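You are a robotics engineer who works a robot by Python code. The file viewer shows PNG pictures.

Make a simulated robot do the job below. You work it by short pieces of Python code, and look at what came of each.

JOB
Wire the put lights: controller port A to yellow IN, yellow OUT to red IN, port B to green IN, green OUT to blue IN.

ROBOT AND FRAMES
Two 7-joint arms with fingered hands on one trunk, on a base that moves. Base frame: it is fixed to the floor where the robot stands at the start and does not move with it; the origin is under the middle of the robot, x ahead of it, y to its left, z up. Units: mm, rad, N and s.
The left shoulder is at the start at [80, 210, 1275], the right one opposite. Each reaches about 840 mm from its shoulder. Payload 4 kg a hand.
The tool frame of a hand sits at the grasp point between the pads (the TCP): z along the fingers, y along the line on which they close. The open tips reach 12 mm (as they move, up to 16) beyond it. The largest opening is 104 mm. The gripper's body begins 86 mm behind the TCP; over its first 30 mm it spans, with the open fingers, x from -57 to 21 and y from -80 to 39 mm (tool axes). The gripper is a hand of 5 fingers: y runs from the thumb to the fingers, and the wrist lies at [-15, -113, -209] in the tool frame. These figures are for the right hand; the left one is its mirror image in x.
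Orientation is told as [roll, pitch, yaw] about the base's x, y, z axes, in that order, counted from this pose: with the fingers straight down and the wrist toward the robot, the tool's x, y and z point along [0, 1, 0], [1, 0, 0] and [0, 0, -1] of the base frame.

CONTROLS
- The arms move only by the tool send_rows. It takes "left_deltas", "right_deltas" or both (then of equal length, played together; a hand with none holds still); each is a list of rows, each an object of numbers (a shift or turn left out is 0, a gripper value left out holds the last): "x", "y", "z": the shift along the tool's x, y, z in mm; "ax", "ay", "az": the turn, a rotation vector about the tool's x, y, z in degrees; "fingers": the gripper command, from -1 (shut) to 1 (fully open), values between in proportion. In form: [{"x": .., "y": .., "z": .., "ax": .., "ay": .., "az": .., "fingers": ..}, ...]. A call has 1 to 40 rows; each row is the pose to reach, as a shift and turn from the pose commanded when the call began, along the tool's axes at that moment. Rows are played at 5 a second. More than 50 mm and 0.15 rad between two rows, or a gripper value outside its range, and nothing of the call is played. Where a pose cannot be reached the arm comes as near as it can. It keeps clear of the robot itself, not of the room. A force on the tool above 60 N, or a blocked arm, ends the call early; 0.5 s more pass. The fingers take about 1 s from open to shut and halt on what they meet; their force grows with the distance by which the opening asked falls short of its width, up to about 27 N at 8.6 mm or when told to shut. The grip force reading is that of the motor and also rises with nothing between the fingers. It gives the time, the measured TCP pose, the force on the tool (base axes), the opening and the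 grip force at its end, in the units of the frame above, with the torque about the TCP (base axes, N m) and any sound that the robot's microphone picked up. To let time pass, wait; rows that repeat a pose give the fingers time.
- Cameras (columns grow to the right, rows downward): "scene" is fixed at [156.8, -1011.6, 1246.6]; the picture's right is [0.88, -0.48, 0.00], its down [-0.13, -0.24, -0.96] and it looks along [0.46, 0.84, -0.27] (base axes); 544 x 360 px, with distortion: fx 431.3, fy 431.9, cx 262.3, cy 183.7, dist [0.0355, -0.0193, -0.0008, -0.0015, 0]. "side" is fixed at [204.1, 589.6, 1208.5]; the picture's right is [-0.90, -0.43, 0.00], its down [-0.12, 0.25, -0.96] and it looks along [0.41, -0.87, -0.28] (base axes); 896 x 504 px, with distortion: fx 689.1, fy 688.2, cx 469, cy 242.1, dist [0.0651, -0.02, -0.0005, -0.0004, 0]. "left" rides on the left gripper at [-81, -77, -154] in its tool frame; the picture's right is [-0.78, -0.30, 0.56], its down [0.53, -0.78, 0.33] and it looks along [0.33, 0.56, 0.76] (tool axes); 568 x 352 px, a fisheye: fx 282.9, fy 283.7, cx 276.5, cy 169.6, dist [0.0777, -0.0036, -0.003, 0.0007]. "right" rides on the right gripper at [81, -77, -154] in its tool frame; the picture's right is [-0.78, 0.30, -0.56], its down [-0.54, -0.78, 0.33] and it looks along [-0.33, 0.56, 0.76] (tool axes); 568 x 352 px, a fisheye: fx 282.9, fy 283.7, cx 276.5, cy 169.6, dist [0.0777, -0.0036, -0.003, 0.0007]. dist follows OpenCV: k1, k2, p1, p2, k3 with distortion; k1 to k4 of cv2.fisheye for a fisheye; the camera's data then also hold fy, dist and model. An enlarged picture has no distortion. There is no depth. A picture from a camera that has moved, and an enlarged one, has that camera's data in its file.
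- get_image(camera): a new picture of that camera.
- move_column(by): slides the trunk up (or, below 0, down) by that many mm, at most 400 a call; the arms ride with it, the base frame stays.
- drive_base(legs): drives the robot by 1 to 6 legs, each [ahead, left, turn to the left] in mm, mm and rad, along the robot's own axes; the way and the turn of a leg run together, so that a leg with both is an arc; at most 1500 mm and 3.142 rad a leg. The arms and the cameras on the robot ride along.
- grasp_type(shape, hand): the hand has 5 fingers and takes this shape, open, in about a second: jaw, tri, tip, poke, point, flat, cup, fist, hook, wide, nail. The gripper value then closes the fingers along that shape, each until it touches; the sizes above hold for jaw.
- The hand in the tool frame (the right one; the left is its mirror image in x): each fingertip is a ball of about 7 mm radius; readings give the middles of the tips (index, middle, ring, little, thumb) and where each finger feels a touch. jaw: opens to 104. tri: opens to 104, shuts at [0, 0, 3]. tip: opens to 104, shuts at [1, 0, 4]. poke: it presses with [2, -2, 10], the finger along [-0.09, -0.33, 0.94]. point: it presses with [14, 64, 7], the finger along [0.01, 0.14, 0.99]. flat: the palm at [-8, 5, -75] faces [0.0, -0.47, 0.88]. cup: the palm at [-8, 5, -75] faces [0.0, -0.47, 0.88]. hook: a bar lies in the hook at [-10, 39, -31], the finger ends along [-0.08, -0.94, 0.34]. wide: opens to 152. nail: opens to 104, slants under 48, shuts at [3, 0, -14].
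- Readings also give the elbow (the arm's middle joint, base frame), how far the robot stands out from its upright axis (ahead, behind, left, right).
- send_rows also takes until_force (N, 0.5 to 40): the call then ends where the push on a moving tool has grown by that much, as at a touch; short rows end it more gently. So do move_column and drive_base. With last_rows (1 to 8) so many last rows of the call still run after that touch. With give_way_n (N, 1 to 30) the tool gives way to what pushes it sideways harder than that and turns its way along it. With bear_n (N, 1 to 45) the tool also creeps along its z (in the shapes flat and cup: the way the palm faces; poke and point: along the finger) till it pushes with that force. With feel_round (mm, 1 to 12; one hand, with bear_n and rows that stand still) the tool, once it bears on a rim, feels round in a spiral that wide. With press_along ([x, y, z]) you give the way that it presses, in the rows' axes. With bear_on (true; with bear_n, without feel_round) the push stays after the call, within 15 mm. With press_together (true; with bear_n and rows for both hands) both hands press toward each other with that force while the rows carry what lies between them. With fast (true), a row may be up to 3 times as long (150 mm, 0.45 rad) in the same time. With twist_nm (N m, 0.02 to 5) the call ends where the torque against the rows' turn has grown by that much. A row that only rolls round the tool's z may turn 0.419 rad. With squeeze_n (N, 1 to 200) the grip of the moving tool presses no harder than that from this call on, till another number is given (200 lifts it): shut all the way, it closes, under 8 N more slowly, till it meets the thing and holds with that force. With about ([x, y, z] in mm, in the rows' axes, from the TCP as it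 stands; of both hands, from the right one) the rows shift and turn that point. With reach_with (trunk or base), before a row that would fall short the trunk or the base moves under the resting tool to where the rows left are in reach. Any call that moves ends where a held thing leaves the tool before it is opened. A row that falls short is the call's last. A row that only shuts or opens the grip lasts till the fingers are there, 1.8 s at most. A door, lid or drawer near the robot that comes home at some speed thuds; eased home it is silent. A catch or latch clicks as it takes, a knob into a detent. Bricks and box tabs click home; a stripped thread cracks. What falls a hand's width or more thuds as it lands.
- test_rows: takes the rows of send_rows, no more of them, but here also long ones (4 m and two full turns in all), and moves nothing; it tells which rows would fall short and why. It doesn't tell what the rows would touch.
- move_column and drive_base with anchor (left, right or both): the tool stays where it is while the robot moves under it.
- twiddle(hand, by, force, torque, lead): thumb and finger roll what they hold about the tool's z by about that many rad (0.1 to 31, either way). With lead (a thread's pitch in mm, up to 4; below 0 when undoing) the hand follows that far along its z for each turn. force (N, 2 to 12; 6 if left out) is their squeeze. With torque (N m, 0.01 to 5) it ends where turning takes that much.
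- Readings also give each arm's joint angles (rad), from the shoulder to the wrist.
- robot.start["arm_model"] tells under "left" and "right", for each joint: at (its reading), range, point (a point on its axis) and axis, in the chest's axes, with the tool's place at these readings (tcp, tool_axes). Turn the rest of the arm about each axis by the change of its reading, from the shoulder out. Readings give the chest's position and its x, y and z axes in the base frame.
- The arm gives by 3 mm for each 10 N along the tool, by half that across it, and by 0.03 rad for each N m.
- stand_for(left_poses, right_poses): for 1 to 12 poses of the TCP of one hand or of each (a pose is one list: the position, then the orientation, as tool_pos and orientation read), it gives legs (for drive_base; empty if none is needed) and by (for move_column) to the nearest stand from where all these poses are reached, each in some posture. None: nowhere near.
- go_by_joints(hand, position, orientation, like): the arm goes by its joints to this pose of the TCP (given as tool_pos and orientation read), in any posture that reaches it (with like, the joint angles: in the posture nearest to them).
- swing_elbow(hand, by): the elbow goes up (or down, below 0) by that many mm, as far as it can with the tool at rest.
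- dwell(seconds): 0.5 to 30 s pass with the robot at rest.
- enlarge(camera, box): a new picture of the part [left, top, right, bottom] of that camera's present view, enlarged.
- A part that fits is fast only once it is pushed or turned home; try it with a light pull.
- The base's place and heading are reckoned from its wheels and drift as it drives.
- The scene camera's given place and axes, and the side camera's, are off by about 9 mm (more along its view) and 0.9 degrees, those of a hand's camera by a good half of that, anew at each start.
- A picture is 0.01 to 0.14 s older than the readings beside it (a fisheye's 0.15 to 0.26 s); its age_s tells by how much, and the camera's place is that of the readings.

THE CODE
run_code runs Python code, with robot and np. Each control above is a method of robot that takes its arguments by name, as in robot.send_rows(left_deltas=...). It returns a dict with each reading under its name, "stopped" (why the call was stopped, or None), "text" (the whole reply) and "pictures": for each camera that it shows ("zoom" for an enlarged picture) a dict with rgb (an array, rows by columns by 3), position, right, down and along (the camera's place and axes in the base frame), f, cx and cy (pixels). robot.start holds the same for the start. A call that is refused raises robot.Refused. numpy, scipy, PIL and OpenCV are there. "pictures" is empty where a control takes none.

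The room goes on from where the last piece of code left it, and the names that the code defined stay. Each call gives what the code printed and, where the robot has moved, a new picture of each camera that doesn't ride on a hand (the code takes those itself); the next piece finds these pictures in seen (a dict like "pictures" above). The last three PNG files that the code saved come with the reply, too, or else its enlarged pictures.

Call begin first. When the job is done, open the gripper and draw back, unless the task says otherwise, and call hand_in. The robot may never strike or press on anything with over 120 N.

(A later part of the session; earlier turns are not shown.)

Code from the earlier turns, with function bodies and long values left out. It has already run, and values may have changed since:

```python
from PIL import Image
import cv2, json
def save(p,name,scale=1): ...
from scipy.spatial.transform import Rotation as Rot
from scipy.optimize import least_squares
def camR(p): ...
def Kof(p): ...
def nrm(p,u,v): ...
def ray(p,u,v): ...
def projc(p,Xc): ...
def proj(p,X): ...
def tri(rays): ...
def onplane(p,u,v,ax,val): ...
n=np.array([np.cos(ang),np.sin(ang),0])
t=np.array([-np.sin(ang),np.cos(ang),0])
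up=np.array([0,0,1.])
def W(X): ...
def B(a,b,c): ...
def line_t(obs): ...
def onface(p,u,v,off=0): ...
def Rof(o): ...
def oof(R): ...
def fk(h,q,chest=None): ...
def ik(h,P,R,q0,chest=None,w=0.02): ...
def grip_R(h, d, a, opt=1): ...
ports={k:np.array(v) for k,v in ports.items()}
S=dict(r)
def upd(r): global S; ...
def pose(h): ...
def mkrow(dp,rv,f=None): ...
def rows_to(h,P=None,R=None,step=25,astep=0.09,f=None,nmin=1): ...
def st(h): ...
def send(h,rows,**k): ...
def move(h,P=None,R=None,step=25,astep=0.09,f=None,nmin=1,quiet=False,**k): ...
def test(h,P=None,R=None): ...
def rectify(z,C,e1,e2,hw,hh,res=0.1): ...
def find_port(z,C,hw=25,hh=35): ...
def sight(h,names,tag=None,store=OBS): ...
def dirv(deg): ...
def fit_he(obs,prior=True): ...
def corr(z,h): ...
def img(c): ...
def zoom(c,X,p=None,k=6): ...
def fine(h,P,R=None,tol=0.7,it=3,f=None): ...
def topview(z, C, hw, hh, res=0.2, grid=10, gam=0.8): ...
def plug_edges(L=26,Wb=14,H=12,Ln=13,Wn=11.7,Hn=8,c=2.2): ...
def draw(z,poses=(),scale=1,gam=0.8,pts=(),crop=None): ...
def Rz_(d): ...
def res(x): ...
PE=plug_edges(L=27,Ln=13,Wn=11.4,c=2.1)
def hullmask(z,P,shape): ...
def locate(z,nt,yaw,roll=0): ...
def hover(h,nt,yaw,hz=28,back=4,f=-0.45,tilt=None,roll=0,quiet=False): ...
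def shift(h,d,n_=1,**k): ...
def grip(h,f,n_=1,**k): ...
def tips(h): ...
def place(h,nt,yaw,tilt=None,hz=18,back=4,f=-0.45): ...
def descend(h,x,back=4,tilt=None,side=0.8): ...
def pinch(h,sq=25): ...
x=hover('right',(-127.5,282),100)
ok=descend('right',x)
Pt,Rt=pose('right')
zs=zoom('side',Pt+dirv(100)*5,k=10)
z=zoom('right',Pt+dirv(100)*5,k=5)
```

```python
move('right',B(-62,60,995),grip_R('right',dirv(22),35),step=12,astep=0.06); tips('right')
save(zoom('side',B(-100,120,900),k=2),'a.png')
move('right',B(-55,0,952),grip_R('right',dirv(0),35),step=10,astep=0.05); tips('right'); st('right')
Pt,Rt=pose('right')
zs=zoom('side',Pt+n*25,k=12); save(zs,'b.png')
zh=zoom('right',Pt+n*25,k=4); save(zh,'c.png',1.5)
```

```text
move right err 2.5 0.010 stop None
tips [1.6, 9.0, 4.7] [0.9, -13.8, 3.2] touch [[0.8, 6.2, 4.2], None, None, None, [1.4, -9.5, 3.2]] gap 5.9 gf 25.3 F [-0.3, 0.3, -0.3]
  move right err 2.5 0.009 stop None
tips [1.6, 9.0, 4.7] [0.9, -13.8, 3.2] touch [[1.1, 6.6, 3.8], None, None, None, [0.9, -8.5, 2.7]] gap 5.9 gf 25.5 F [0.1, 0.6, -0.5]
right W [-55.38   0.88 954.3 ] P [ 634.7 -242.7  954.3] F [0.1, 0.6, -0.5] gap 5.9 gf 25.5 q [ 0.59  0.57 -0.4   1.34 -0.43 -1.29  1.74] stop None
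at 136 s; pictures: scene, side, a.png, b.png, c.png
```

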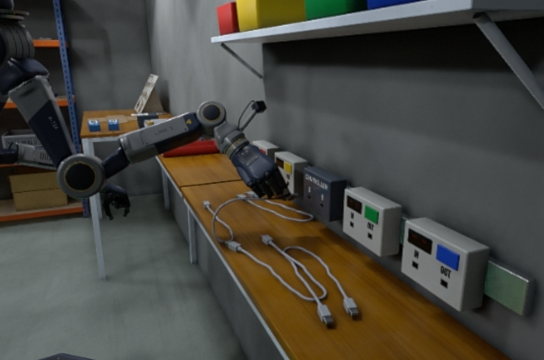

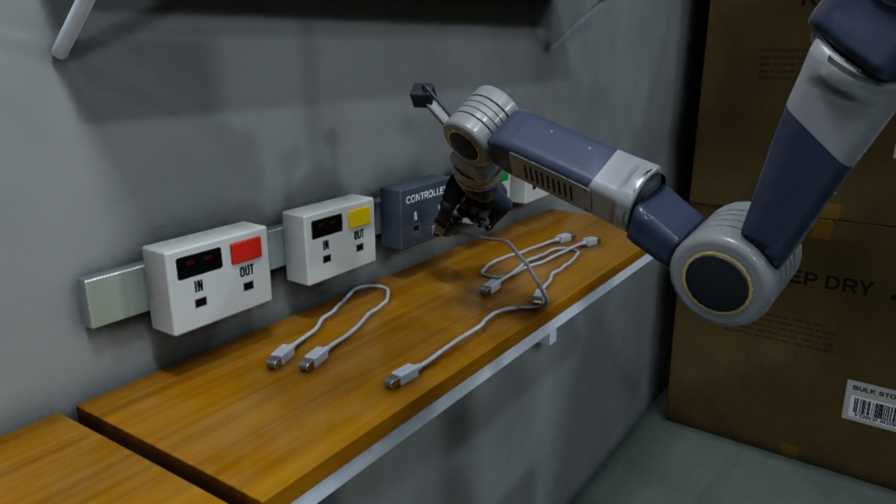

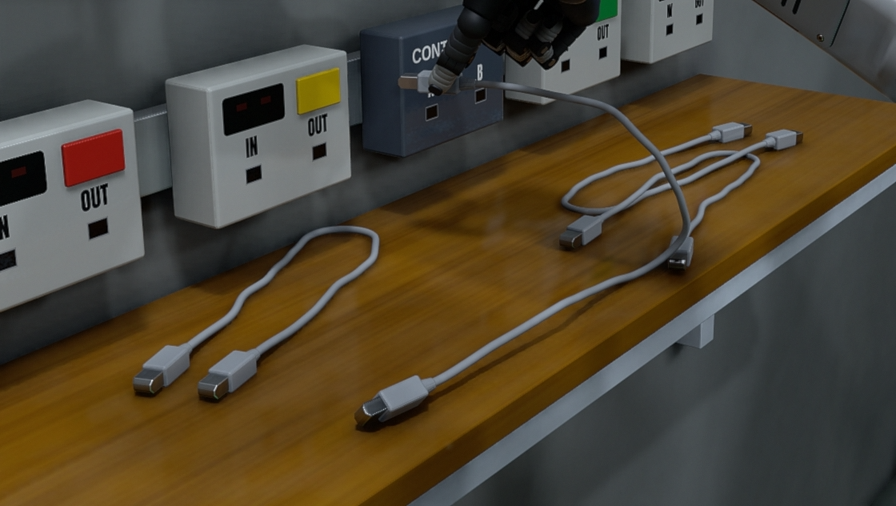

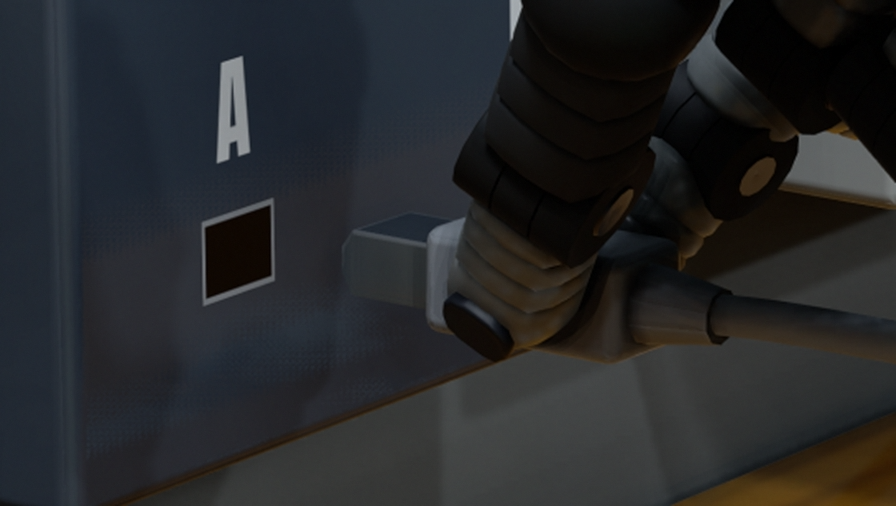

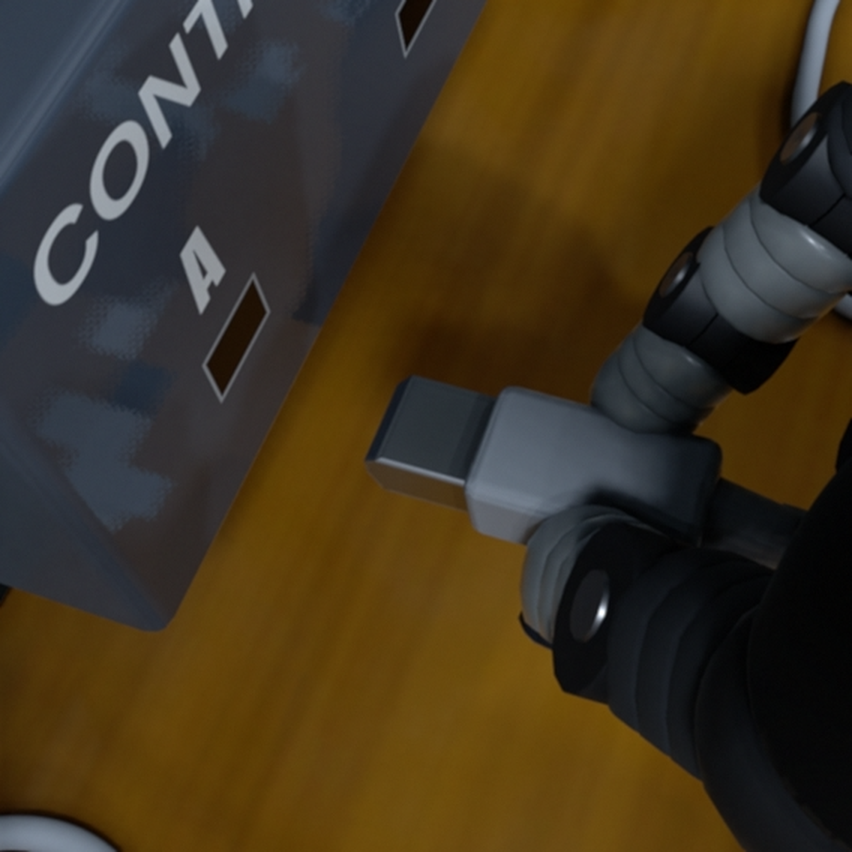

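```python
from scipy.ndimage import map_coordinates
def anchor(z,k,hw=22,hh=22):
    uv,sc,im,sz=find_port(z,ports[k],hw,hh)
    if uv is None or sc<0.55 or abs(sz[0]-13)>1 or abs(sz[1]-9)>1: print('  port not found',sc,sz); return None
    o,d=ray(z,*uv); v=ports[k]-o; off=v-d*(v@d); z=dict(z); z['position']=o+off; z['off']=off; return z
def model_samples(C,R,z,xmin=5):
    out=[]; cam=R.T@(z['position']-C)
    for a,b,ns in PE:
        a=np.array(a,float);b=np.array(b,float); n1,n2=[np.array(m,float)/np.linalg.norm(m) for m in ns]
        body=max(abs(a[1]),abs(b[1]))>6.5
        if np.allclose(n1,n2): continue
        r=1.2 if body else 0.35
        L=np.linalg.norm(b-a); e=(b-a)/L
        for s in np.arange(r+0.6,L-r-0.5,0.7):
            p=a+e*s
            if p[0]<xmin: continue
            v=cam-p; v/=np.linalg.norm(v); v1,v2=n1@v,n2@v
            if max(v1,v2)<0.05: continue
            m=(n1+n2)/(1+n1@n2); pc=p-r*m
            if min(v1,v2)<0.05:
                o=np.cross(e,v); o/=np.linalg.norm(o); o*=np.sign(o@m); q=pc+r*o; w=1
            else: q=pc+r*m/np.linalg.norm(m); w=0.3 if body else 0.6
            # self-occlusion by body / nose
            ts=np.arange(1.5,30,0.7)[:,None]*v+q
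            if np.any((abs(ts[:,0])<13.2)&(abs(ts[:,1])<6.7)&(abs(ts[:,2])<5.7)) or np.any((ts[:,0]>13)&(ts[:,0]<25)&(abs(ts[:,1])<5.4)&(abs(ts[:,2])<3.7)): continue
            out.append((q,e,w))
    return out
def occluded(X,z,balls):
    for c,r in balls:
        v=z['position']-X; v/=np.linalg.norm(v); s=(c-X)@v
        if s>-2 and np.linalg.norm(c-X-s*v)<r: return True
    return False
def edgefit(zs,C,R,balls=(),ranges=(2.5,1.8,1.2,0.8,0.6,0.5),prior=(3,0.08),verbose=True):
    C0,R0_=C.copy(),R.copy(); G=[]
    for z in zs:
        g=np.sqrt(np.asarray(z['rgb']).astype(np.float32)+4); G.append(cv2.GaussianBlur(g,(0,0),1.0))
    for rg in ranges:
        D=[]
        for z,g in zip(zs,G):
            sm=[s for s in model_samples(C,R,z) if not occluded(C+R@s[0],z,balls)]
            if not sm: continue
            Q=np.array([s[0] for s in sm]);E=np.array([s[1] for s in sm]);w=np.array([s[2] for s in sm])
            uv=proj(z,C+Q@R.T); tg=proj(z,C+(Q+E)@R.T)-uv; tg/=np.linalg.norm(tg,axis=1)[:,None]; nm=tg[:,::-1]*[1,-1]
            sc=z['f']/((C-z['position'])@z['along']); ss=np.arange(-rg*sc-1,rg*sc+1.01,0.5)
            prof=0
            for o in(-2,0,2):
                pts=uv[:,None]+ss[None,:,None]*nm[:,None]+o*tg[:,None]
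                prof=prof+np.stack([map_coordinates(g[...,c],[pts[...,1],pts[...,0]],order=1,mode='nearest') for c in range(3)],-1)/3
            gr=np.linalg.norm(prof[:,4:]-prof[:,:-4],axis=2); s2=ss[2:-2]
            gw=np.minimum(gr,np.inf)**0.5*np.exp(-0.5*(s2/(rg*sc*1.1))**2); i=gw.argmax(1); st_=gr[np.arange(len(i)),i]
            ww=w*np.clip(st_/0.6,0,1)
            D.append((z,Q,uv+s2[i][:,None]*nm,nm,ww,sc))
        def res(x):
            C2=C+x[:3];R2=R@Rot.from_rotvec(x[3:]).as_matrix()
            o=[((proj(z,C2+Q@R2.T)-tu)*nm).sum(1)/sc*ww/0.25 for z,Q,tu,nm,ww,sc in D]
            return np.concatenate(o+[(C2-C0)/prior[0],Rot.from_matrix(R0_.T@R2).as_rotvec()/prior[1]])
        s=least_squares(res,np.zeros(6),loss='cauchy',f_scale=max(0.6,rg),x_scale=[1,1,1,.05,.05,.05])
        C=C+s.x[:3];R=R@Rot.from_rotvec(s.x[3:]).as_matrix()
    q=np.mean(np.concatenate([ww*(abs(((proj(z,C+Q@R.T)-tu)*nm).sum(1)/sc)<0.2) for z,Q,tu,nm,ww,sc in D]))
    return C,R,q
RW=np.c_[n,t,up]
def report(C,R,k):
    tip=C+R@np.array([26.5,0,0]); e=Rot.from_matrix(RW.T@R).as_euler('ZYX',degrees=True)
    print('nose tip rel port (n,t,z)',RW.T@(tip-ports[k]),'yaw,pitch(down+),roll',e); return tip
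def balls(h):
    Pt,Rt=pose(h); f=np.array(S[h+'_fingertips']); return [(Pt+Rt@f[0],9),(Pt+Rt@f[4],11),(Pt+Rt@(f[4]+[0,-7,-7]),12),(Pt+Rt@(f[4]+[0,-12,-18]),14),(Pt+Rt@(f[0]+[0,5,-10]),10)]
za=anchor(zs,'A'); zb=anchor(zh,'A'); print(za['off'],zb['off'])
Pt,Rt=pose('right')
d=Rt@np.array([np.cos(np.radians(35)),0,np.sin(np.radians(35))]); u_=Rt@np.array([np.sin(np.radians(35)),0,-np.cos(np.radians(35))])
Rp=np.c_[d,np.cross(u_,d),u_]; Cp=Pt+d*4-u_*7-Rt[:,1]*1.3
C,R,q=edgefit([za,zb],Cp,Rp,balls('right')); print(q); report(Cp,Rp,'A'); report(C,R,'A')
Image.fromarray(draw(za,[(C,R)],1.3,gam=0.6)).save('a.png'); Image.fromarray(draw(zb,[(C,R)],2,gam=0.7)).save('b.png')
```

```text
[-1.77  0.14 -3.77] [ 1.04  1.85 -0.5 ]
0.7668964453376411
nose tip rel port (n,t,z) [-26.34   3.01   2.26] yaw,pitch(down+),roll [-0.13 -0.35 -0.34]
nose tip rel port (n,t,z) [-24.26   7.92   5.01] yaw,pitch(down+),roll [2.42 0.37 6.26]
at 136 s; pictures: a.png, b.png
```

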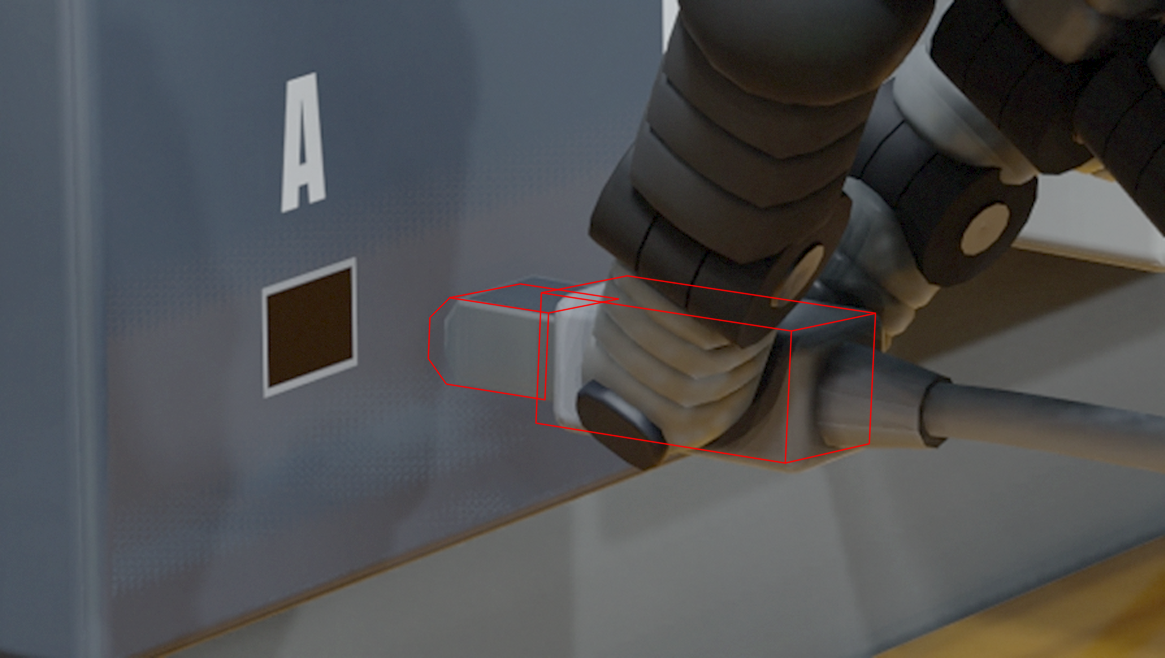

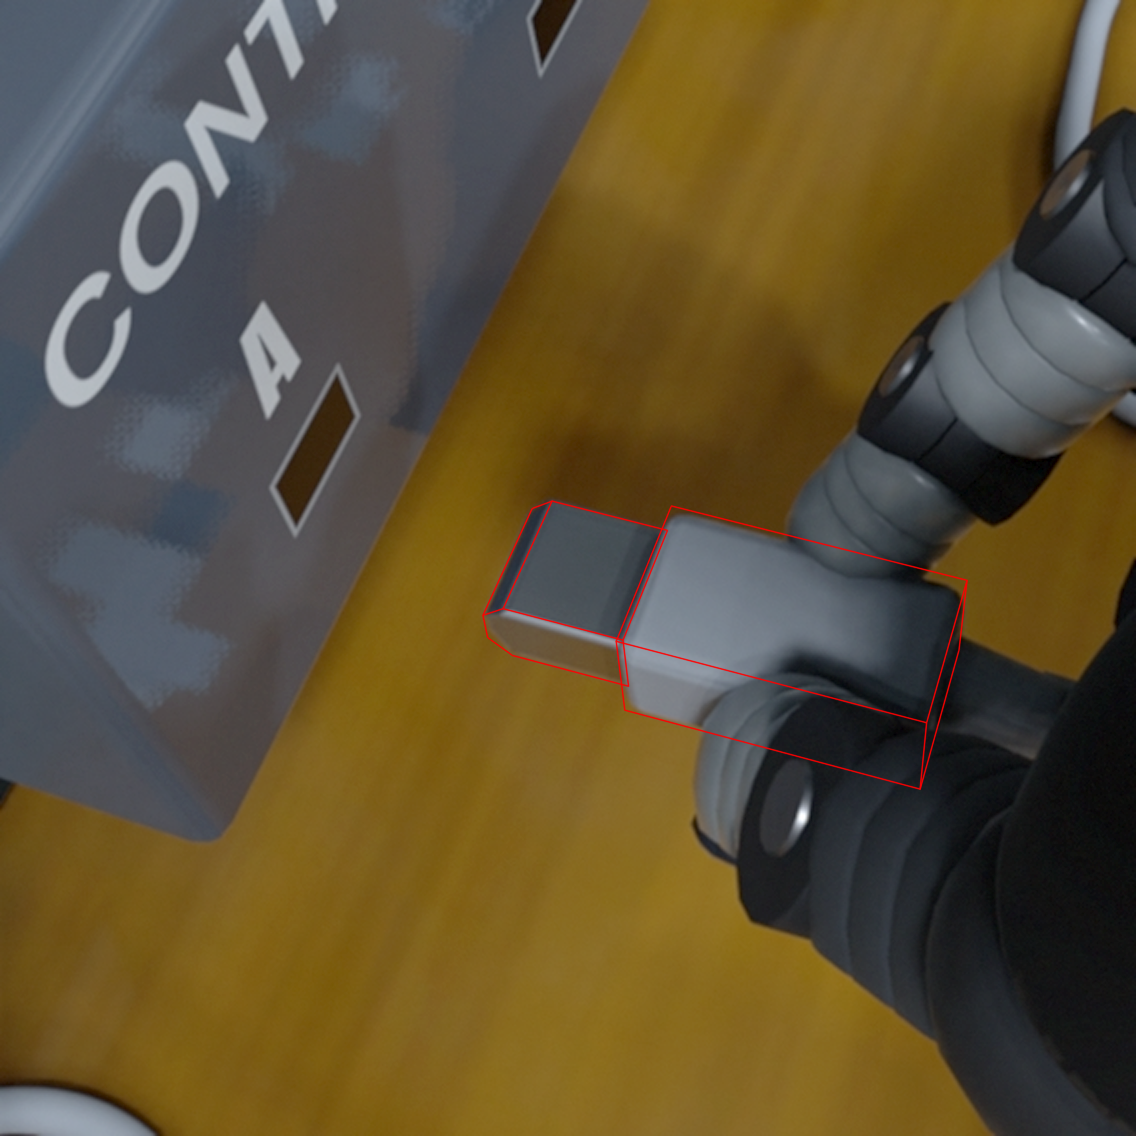

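```python
def coarse(z,C,R,bl,rng=6):
    g=cv2.GaussianBlur(np.sqrt(np.asarray(z['rgb']).astype(np.float32)+4),(0,0),1.5)
    gx=cv2.Sobel(g,cv2.CV_32F,1,0)/8; gy=cv2.Sobel(g,cv2.CV_32F,0,1)/8
    sm=[s for s in model_samples(C,R,z,xmin=8) if not occluded(C+R@s[0],z,bl)]
    if len(sm)<20: return None
    Q=np.array([s[0] for s in sm]);E=np.array([s[1] for s in sm]);w=np.array([s[2] for s in sm])
    uv=proj(z,C+Q@R.T); tg=proj(z,C+(Q+E)@R.T)-uv; tg/=np.linalg.norm(tg,axis=1)[:,None]; nm=tg[:,::-1]*[1,-1]
    sc=z['f']/((C-z['position'])@z['along']); k=int(rng*sc); H,Wd=g.shape[:2]
    gxp=np.pad(gx,((k+300,k+300),(k+300,k+300),(0,0))); gyp=np.pad(gy,((k+300,k+300),(k+300,k+300),(0,0))); acc=0
    for (u,v),m,ww in zip(np.round(uv).astype(int)+300,nm,w):
        a=gxp[v:v+2*k+1,u:u+2*k+1]; b=gyp[v:v+2*k+1,u:u+2*k+1]
        gn=np.linalg.norm(a*m[0]+b*m[1],axis=2); gt=np.linalg.norm(-a*m[1]+b*m[0],axis=2)
        acc=acc+ww*np.clip(gn-gt,0,0.15)
    acc=cv2.GaussianBlur(acc.astype(np.float32),(0,0),1.5); j,i=np.unravel_index(acc.argmax(),acc.shape)
    c=C+R@np.array([19,0,0]); u,v=proj(z,c)[0]
    return ray(z,u+i-k,v+j-k)
def fitplug(zs,C,R,bl,prior=(3,0.08)):
    for it in range(2):
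        rs=[q for q in (coarse(z,C,R,bl,6 if it==0 else 3) for z in zs) if q is not None]
        if len(rs)>1:
            X,e=tri(rs); C=X-R@np.array([19,0,0])
        else: 
            o,d=rs[0]; v=C+R@np.array([19,0,0])-o; C=C-(v-d*(v@d)); e=0
        C,R,q=edgefit(zs,C,R,bl,ranges=(1.2,0.9,0.7,0.5,0.5),prior=prior)
    print('ray miss',e,'q %.2f'%q); return C,R
def panel(zs,C,R,k=None,hw=24,px=620):
    ims=[]
    for z in zs:
        c=C+R@np.array([20,0,0]); 
        if k: c=(c+ports[k])/2
        sc=z['f']/((c-z['position'])@z['along']); s=px/(2*hw*sc); u,v=proj(z,c)[0]
        M=np.array([[s,0,px/2-s*u],[0,s,px/2-s*v]]); z2=dict(z); z2['rgb']=cv2.warpAffine(np.asarray(z['rgb']).astype(np.uint8),M,(px,px),flags=cv2.INTER_CUBIC)
        z2['f']=z['f']*s; z2['cx']=z['cx']*s+M[0,2]; z2['cy']=z['cy']*s+M[1,2]
        ims.append(np.vstack([draw(z2,[(C,R)],1,gam=0.6),draw(z2,[],1,gam=0.6)]))
    return Image.fromarray(np.hstack(ims))
zc=anchor(zoom('scene',Pt+n*30,k=10),'A')
zs_=[q for q in (za,zb,zc) if q is not None]
C,R=fitplug(zs_,Cp,Rp,balls('right')); report(C,R,'A'); panel(zs_,C,R,'A',hw=28,px=520).save('a.png')
```

```text
ray miss [0.57 0.53 0.2 ] q 0.73
nose tip rel port (n,t,z) [-24.04   7.52   4.77] yaw,pitch(down+),roll [ 2.28 -0.85  4.29]
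at 136 s; pictures: a.png
```

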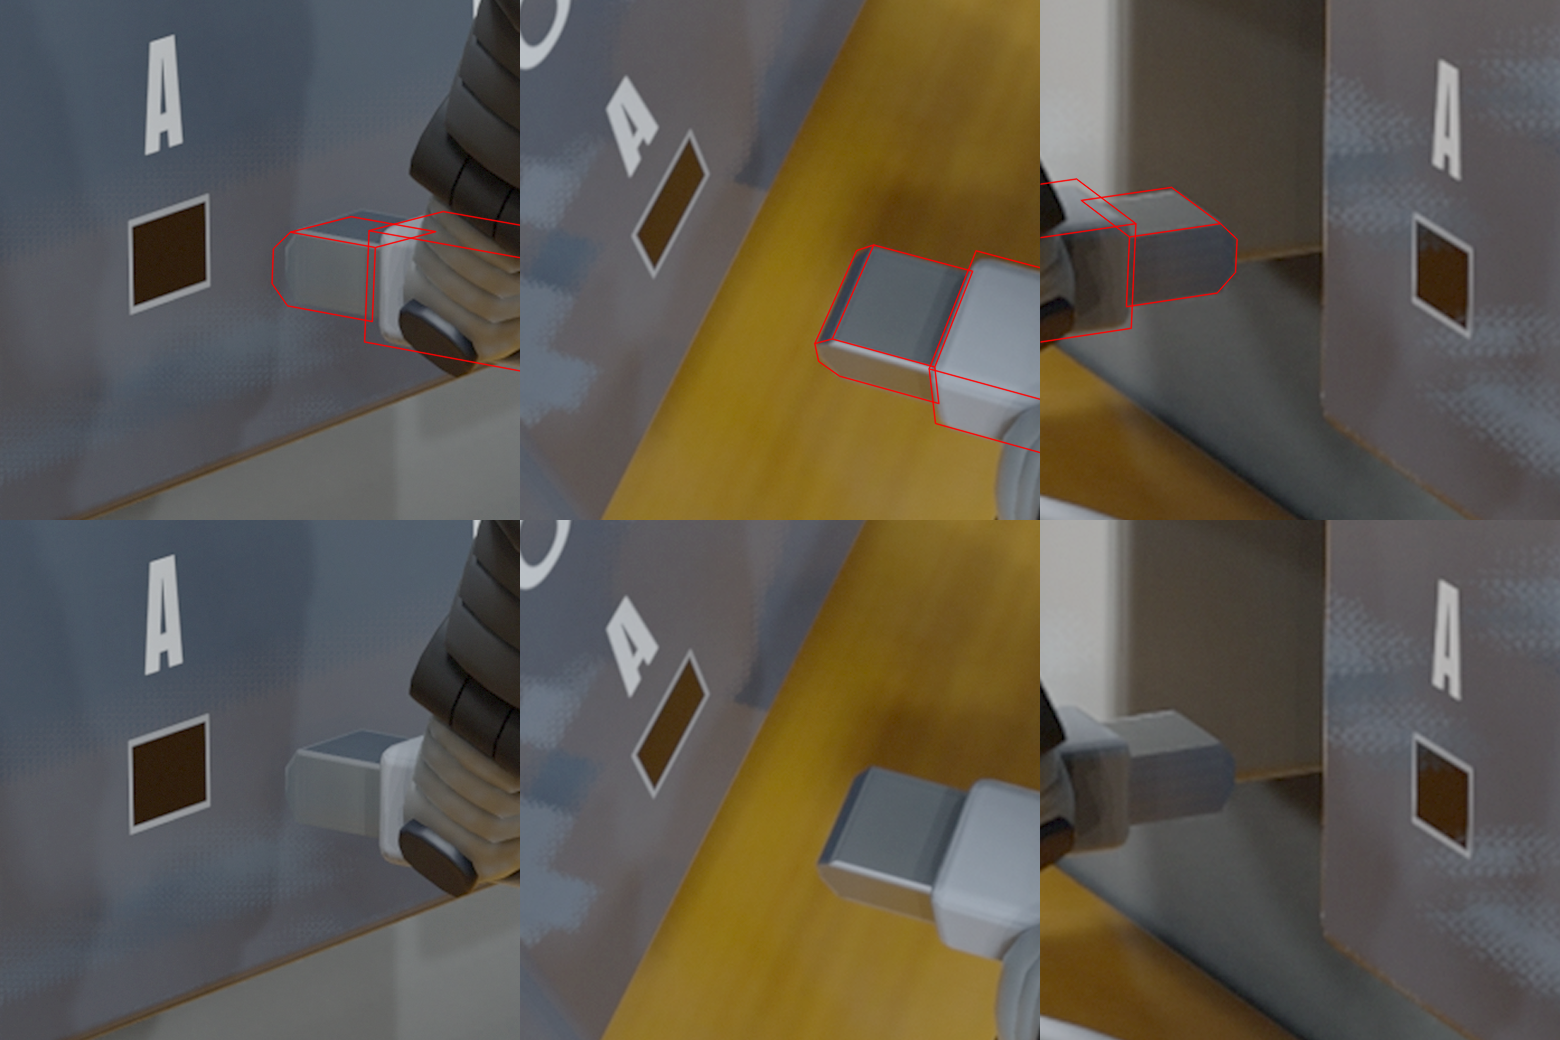

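```python
INH={}
def setinh(h,C,R):
    Pt,Rt=pose(h); INH[h]=(Rt.T@(C-Pt),Rt.T@R)
def getinh(h):
    Pt,Rt=pose(h); c,r=INH[h]; return Pt+Rt@c,Rt@r
def align(h,k,gap,C,R,rot=1.0,dt=0,dz=0,N=None):
    Pt,Rt=pose(h); tip=C+R@np.array([26.5,0,0])
    rv=Rot.from_matrix(RW@R.T).as_rotvec()*rot; dR=Rot.from_rotvec(rv).as_matrix()
    P=ports[k]-n*gap+t*dt+up*dz+dR@(Pt-tip)
    return move(h,P,dR@Rt,step=4,astep=0.03,nmin=N or 2,quiet=True)
def measure(h,k,cams=('side','scene'),name='a.png',hw=20,prior=(3,0.06),zk={'side':12,'scene':10}):
    upd(robot.dwell(seconds=0.6))
    C,R=getinh(h); c=(C+R@np.array([20,0,0])+ports[k])/2
    zs=[anchor(zoom(h,c,k=5),k)]+[anchor(zoom(cm,c,k=zk.get(cm,6)),k) for cm in cams]
    zs=[z for z in zs if z is not None]; global ZS; ZS=zs
    C,R=fitplug(zs,C,R,balls(h),prior); report(C,R,k); panel(zs,C,R,k,hw=hw,px=500).save(name); setinh(h,C,R); return C,R
setinh('right',C,R)
align('right','A',7,C,R); st('right')
C,R=measure('right','A')
```

```text
right W [-37.92  -6.12 949.6 ] P [ 651.  -252.1  949.6] F [0.9, -0.2, -0.3] gap 5.8 gf 25.6 q [ 0.55  0.63 -0.42  1.21 -0.53 -1.28  1.83] stop None
  port not found 0.5138795375823975 (np.float64(12.44027317762375), np.float64(8.637006855010986))
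  port not found 0 None
ray miss 0 q 0.87
nose tip rel port (n,t,z) [-7.96 -1.78  0.97] yaw,pitch(down+),roll [-0.68 -1.7  -1.31]
at 138 s; pictures: scene, side, a.png
```

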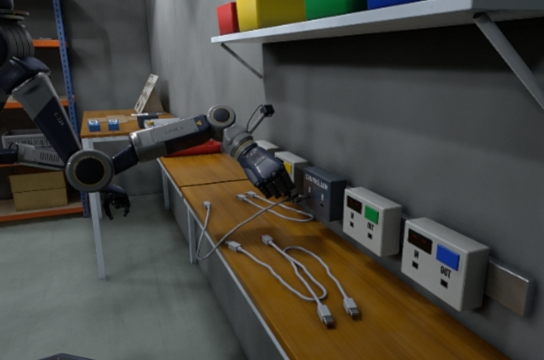

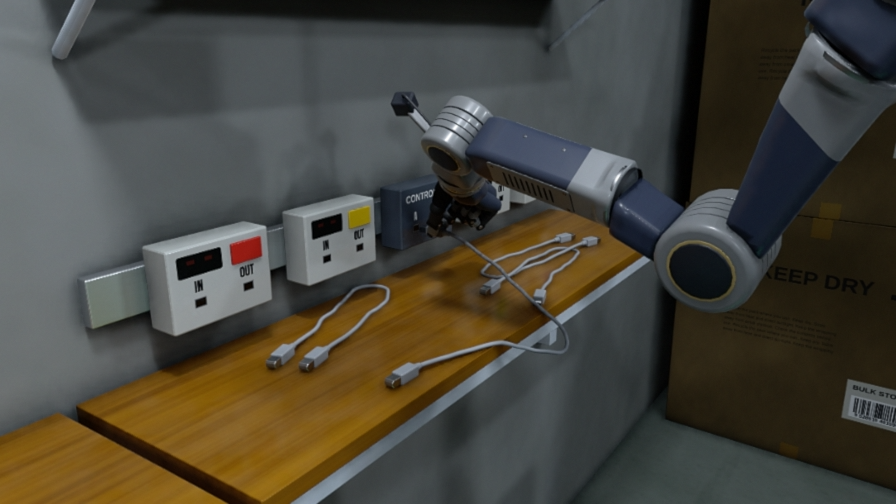

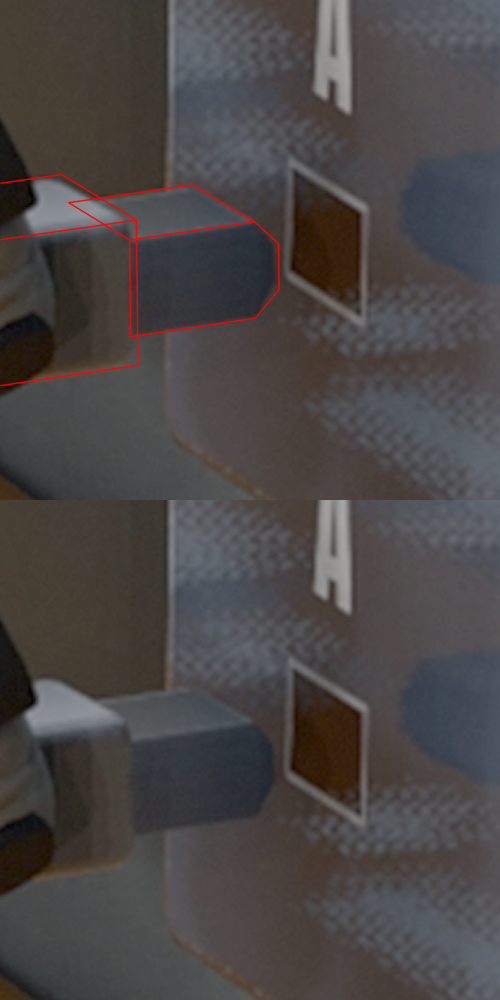

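```python
PRAY={}
def dirto(z,k):
    d=ports[k]-z['position']; return d/np.linalg.norm(d)
PRAY['side','A']=dirto(za,'A'); PRAY['scene','A']=dirto(zc,'A')
def find_port(z,C,hw=25,hh=35):
    res=0.1; im=rectify(z,C,-t,-up,hw,hh,res); g=cv2.cvtColor(im,cv2.COLOR_RGB2GRAY).astype(np.float32)
    best=None
    for outer in(1,0.3):
        T=np.full((125,165),outer,np.float32); T[10:115,10:155]=1; T[17:108,17:148]=0; T=cv2.GaussianBlur(T,(0,0),2)
        m=cv2.matchTemplate(g,T,cv2.TM_CCOEFF_NORMED); _,sc,_,(x,y)=cv2.minMaxLoc(m)
        if best is None or sc>best[0]: best=(sc,x+82,y+62)
    sc,x,y=best
    sub=g[max(0,y-75):y+76,max(0,x-95):x+96]
    if sub.shape!=(151,191): return None,0,im,None
    dark=np.median(sub[55:95,70:120])
    def edge(pr,m):
        mx=pr[:m].max(); th=(dark+mx)/2; i=np.argmax(pr>th)
        return i-1+(th-pr[i-1])/(pr[i]-pr[i-1]+1e-9)
    hp=sub[55:96].mean(0); vp=sub[:,65:126].mean(1)
    xr=edge(hp[95:],75); xl=edge(hp[95::-1],75); yd=edge(vp[75:],55); yu=edge(vp[75::-1],55)
    x+=(xr-xl)/2; y+=(yd-yu)/2
    X=C-t*(x*res-hw)-up*(y*res-hh)
    return proj(z,X)[0],sc,im,((xr+xl)*res,(yd+yu)*res)
def anchor(z,k,cam=None,hw=22,hh=26):
    if (cam,k) in PRAY: o,d=np.array(z['position']),PRAY[cam,k]
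    else:
        uv,sc,im,sz=find_port(z,ports[k],hw,hh)
        if uv is None or sc<0.65 or abs(sz[0]-13)>1 or abs(sz[1]-9)>1: print('  port not found',cam,k,sc,sz); return None
        o,d=ray(z,*uv)
        if cam in('side','scene'): PRAY[cam,k]=d
    v=ports[k]-o; off=v-d*(v@d); z=dict(z); z['position']=o+off; z['off']=off; return z
def measure(h,k,cams=('side','scene'),name='a.png',hw=20,prior=(3,0.06),zk={'side':12,'scene':10}):
    upd(robot.dwell(seconds=0.6))
    C,R=getinh(h); c=(C+R@np.array([20,0,0])+ports[k])/2
    zs=[anchor(zoom(h,c,k=5),k,h)]+[anchor(zoom(cm,c,k=zk.get(cm,6)),k,cm) for cm in cams]
    zs=[z for z in zs if z is not None]; global ZS; ZS=zs
    C,R=fitplug(zs,C,R,balls(h),prior); report(C,R,k); panel(zs,C,R,k,hw=hw,px=500).save(name); setinh(h,C,R); return C,R
C,R=measure('right','A')
```

```text
ray miss [0.11 0.09 0.13] q 0.73
nose tip rel port (n,t,z) [-7.98 -1.82  0.92] yaw,pitch(down+),roll [-0.21 -1.65 -1.71]
at 138 s; pictures: scene, side, a.png
```

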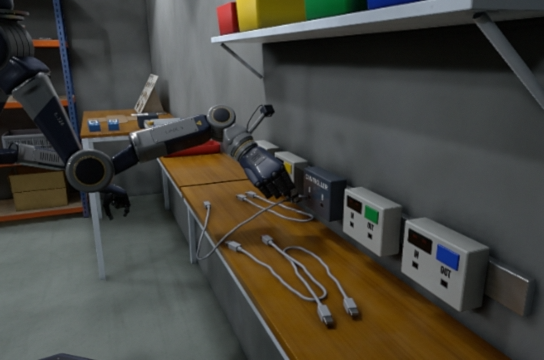

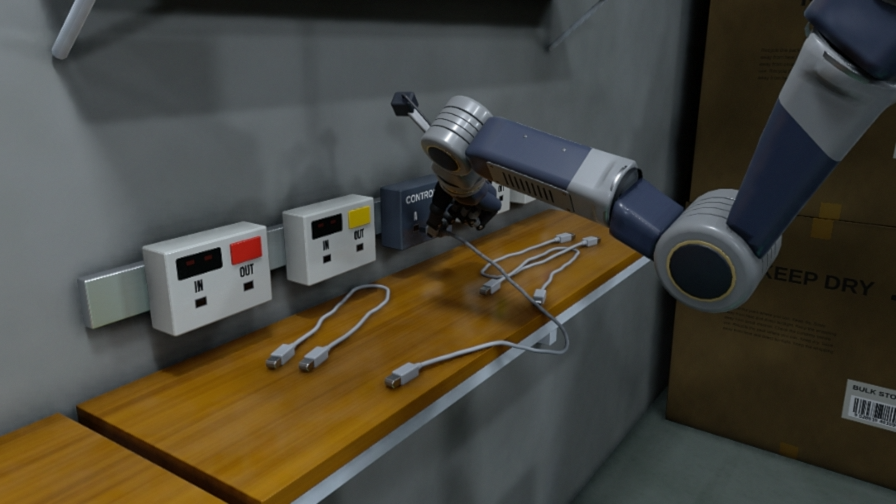

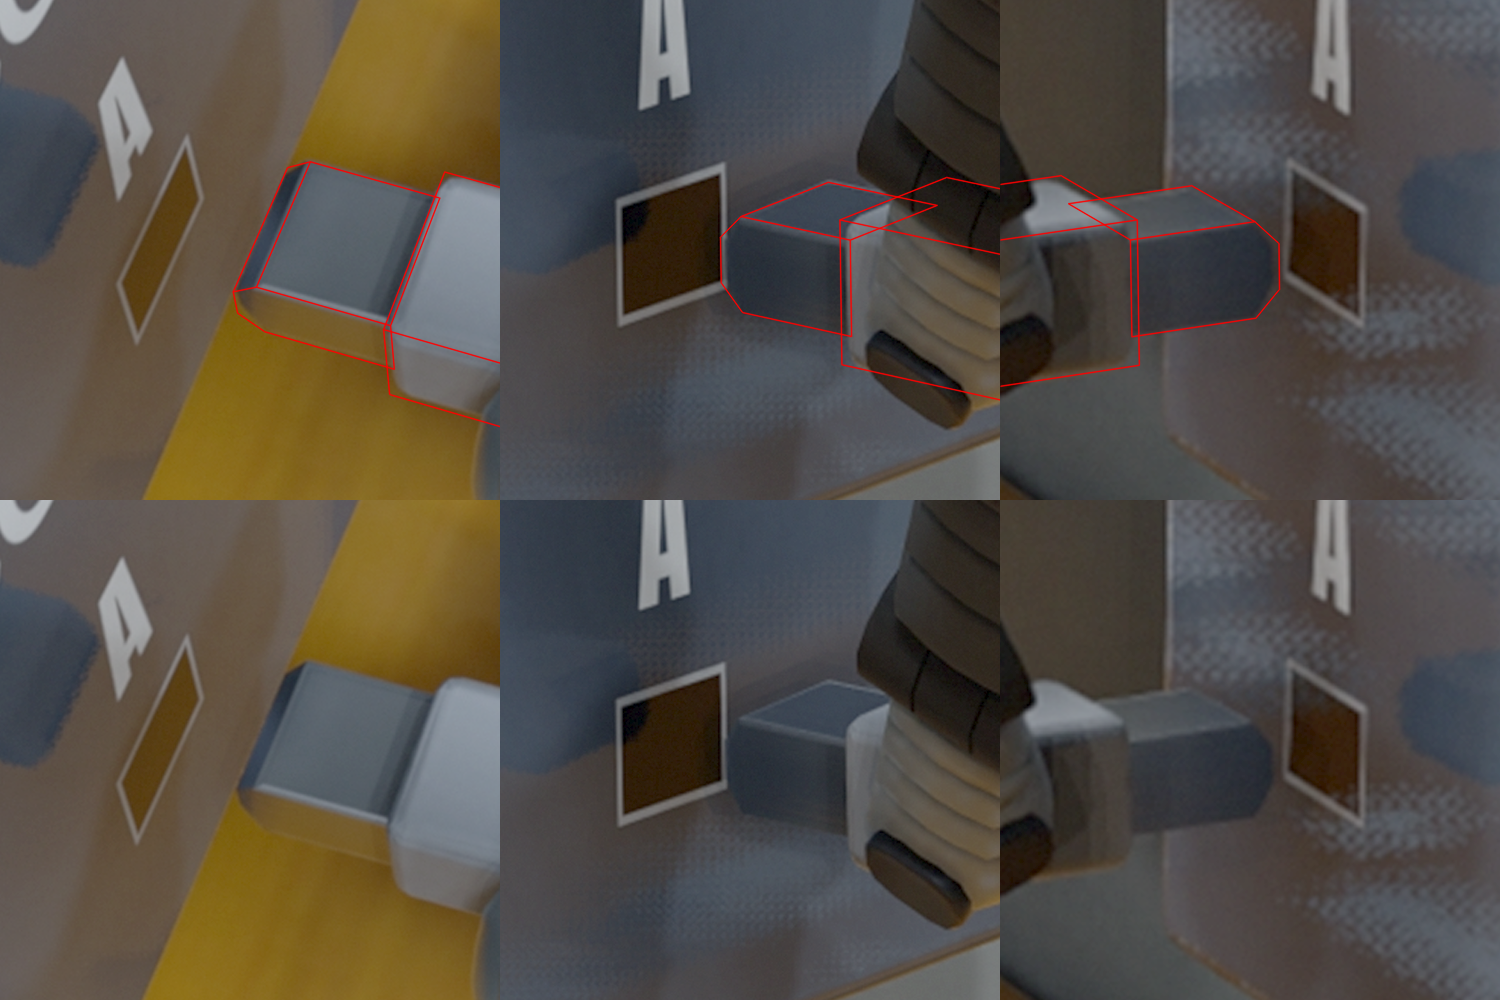

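```python
align('right','A',5,C,R); st('right')
C,R=measure('right','A')
```

```text
right W [-34.21  -3.78 948.9 ] P [ 655.  -250.3  948.9] F [-0.6, 0.5, -0.6] gap 5.8 gf 25.3 q [ 0.54  0.66 -0.4   1.18 -0.48 -1.3   1.8 ] stop None
ray miss [0.17 0.12 0.18] q 0.73
nose tip rel port (n,t,z) [-4.35  0.13 -0.87] yaw,pitch(down+),roll [0.05 0.99 0.35]
at 140 s; pictures: scene, side, a.png
```

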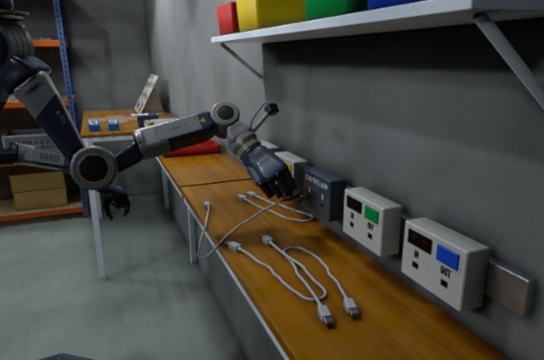

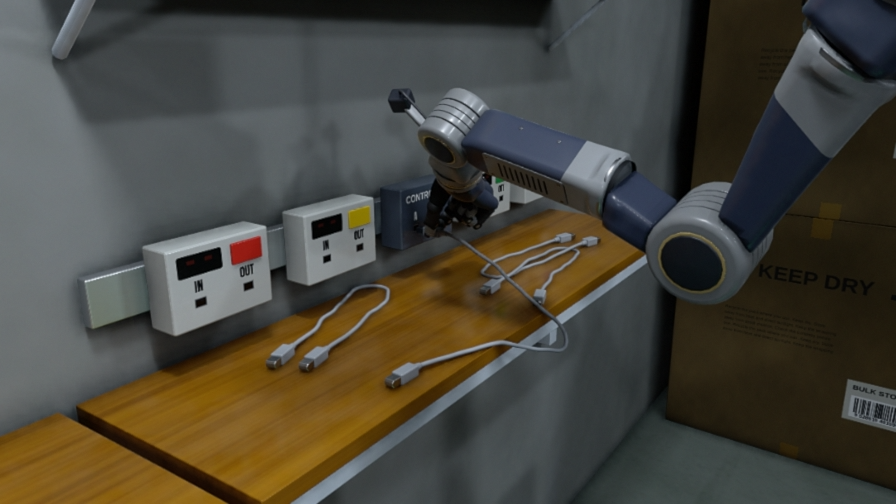

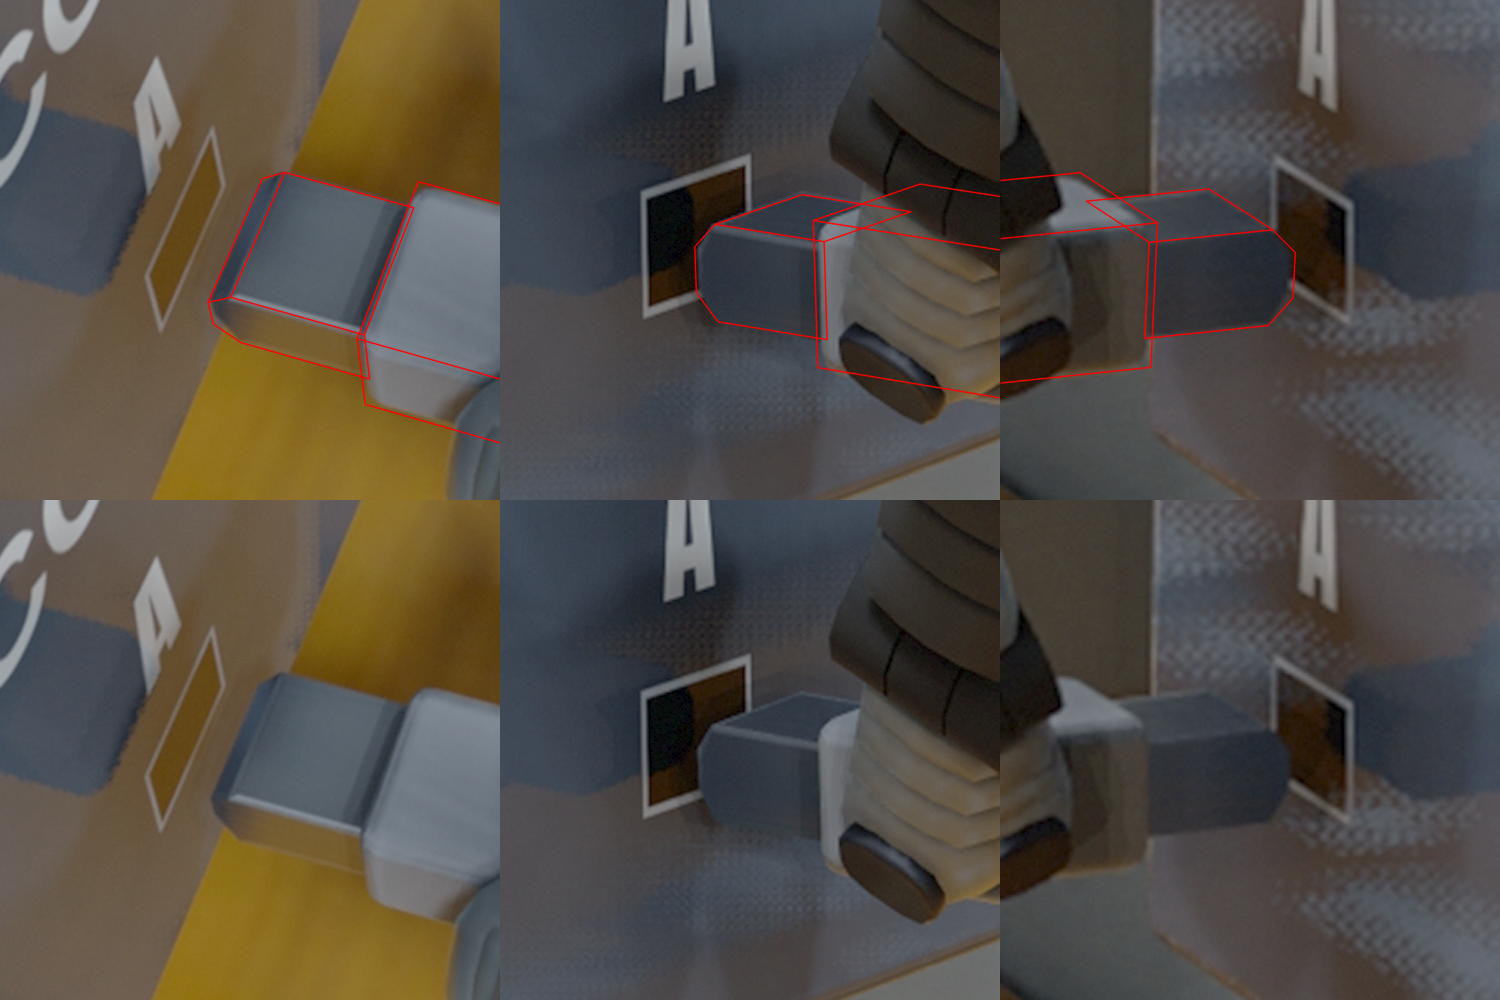

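```python
def push(h,dist,F,lat=(0,0),step=0.8):
    _,Rt=pose(h); N=int(np.ceil(dist/step)); l=t*lat[0]+up*lat[1]
    rows=[mkrow(Rt.T@(n*dist*(i+1)/N+l*min(1,(i+1)/2)),np.zeros(3)) for i in range(N)]
    r=send(h,rows,until_force=F); print('push',W(pose(h)[0]),'F(n,t,z)',RW.T@np.array(S[h+'_ft_force']),'gf',S[h+'_finger_force'],'gap',S[h+'_finger_gap'],'|',r['stopped'])
    for ln in r['text'].split('\n'):
        if any(w in ln.lower() for w in('sound','click','heard','microphone')): print('   >>',ln)
    return r
def look(h,k,name='a.png',hw=24,cams=('side','scene')):
    c=ports[k]-n*10; zs=[zoom(h,c,k=5)]+[zoom(cm,c,k={'side':12,'scene':10}.get(cm,6)) for cm in cams]; ims=[];px=500
    for z,cm in zip(zs,(h,)+tuple(cams)):
        if (cm,k) in PRAY: z=anchor(z,k,cm)
        sc=z['f']/((c-z['position'])@z['along']); s=px/(2*hw*sc); u,v=proj(z,c)[0]
        M=np.array([[s,0,px/2-s*u],[0,s,px/2-s*v]]); im=cv2.warpAffine(np.asarray(z['rgb']).astype(np.uint8),M,(px,px),flags=cv2.INTER_CUBIC)
        ims.append((255*(im/255.)**0.6).astype(np.uint8))
    Image.fromarray(np.hstack(ims)).save(name)
r=push('right',10,4,lat=(-0.1,0.7)); look('right','A')
```

```text
push [-26.22  -5.26 949.  ] F(n,t,z) [-3.05 -0.54  0.5 ] gf 25.2 gap 5.8 | None
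at 143 s; pictures: scene, side, a.png
```

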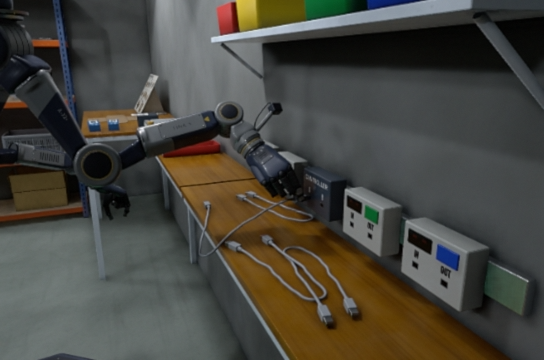

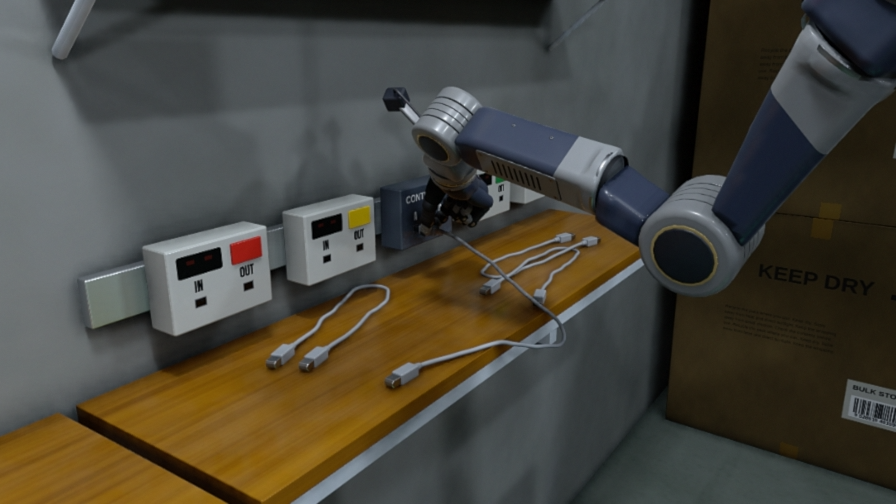

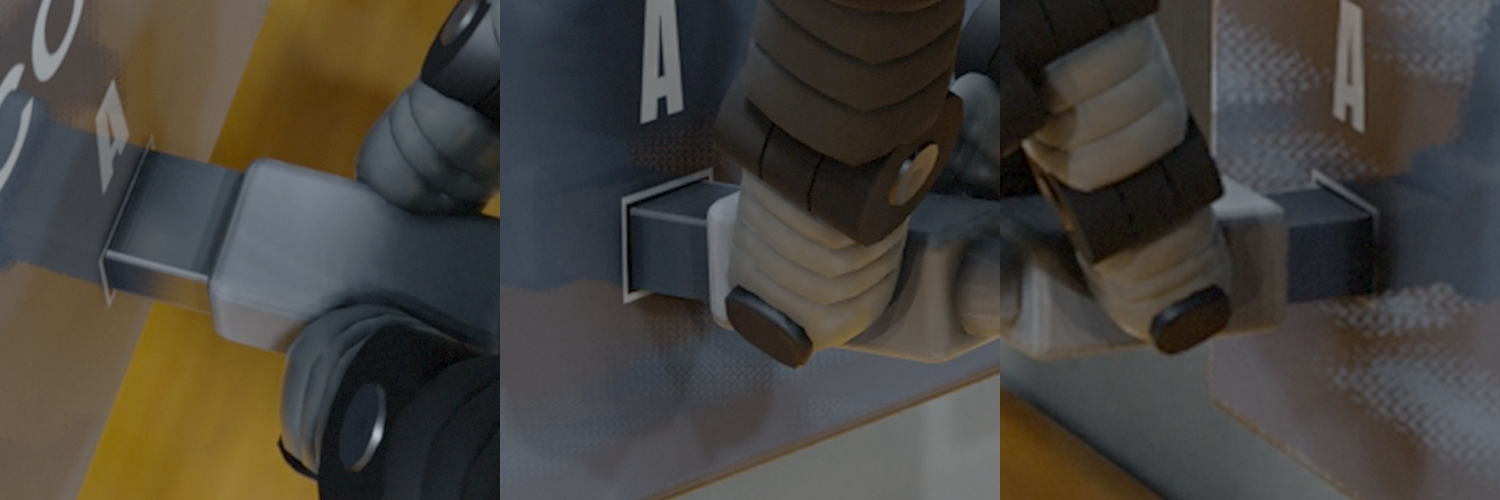

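```python
r=push('right',12,10,lat=(0.3,0)); look('right','A'); tips('right')
```

```text
push [-20.46  -5.25 950.2 ] F(n,t,z) [-12.13  -1.33   1.9 ] gf 25.2 gap 5.9 | None
tips [1.1, 10.7, 4.5] [-1.5, -12.3, 1.5] touch [[1.2, 4.9, 3.3], None, None, None, [-0.8, -9.6, 3.2]] gap 5.9 gf 25.2 F [-12.2, 0.4, 1.9]
at 146 s; pictures: scene, side, a.png
```

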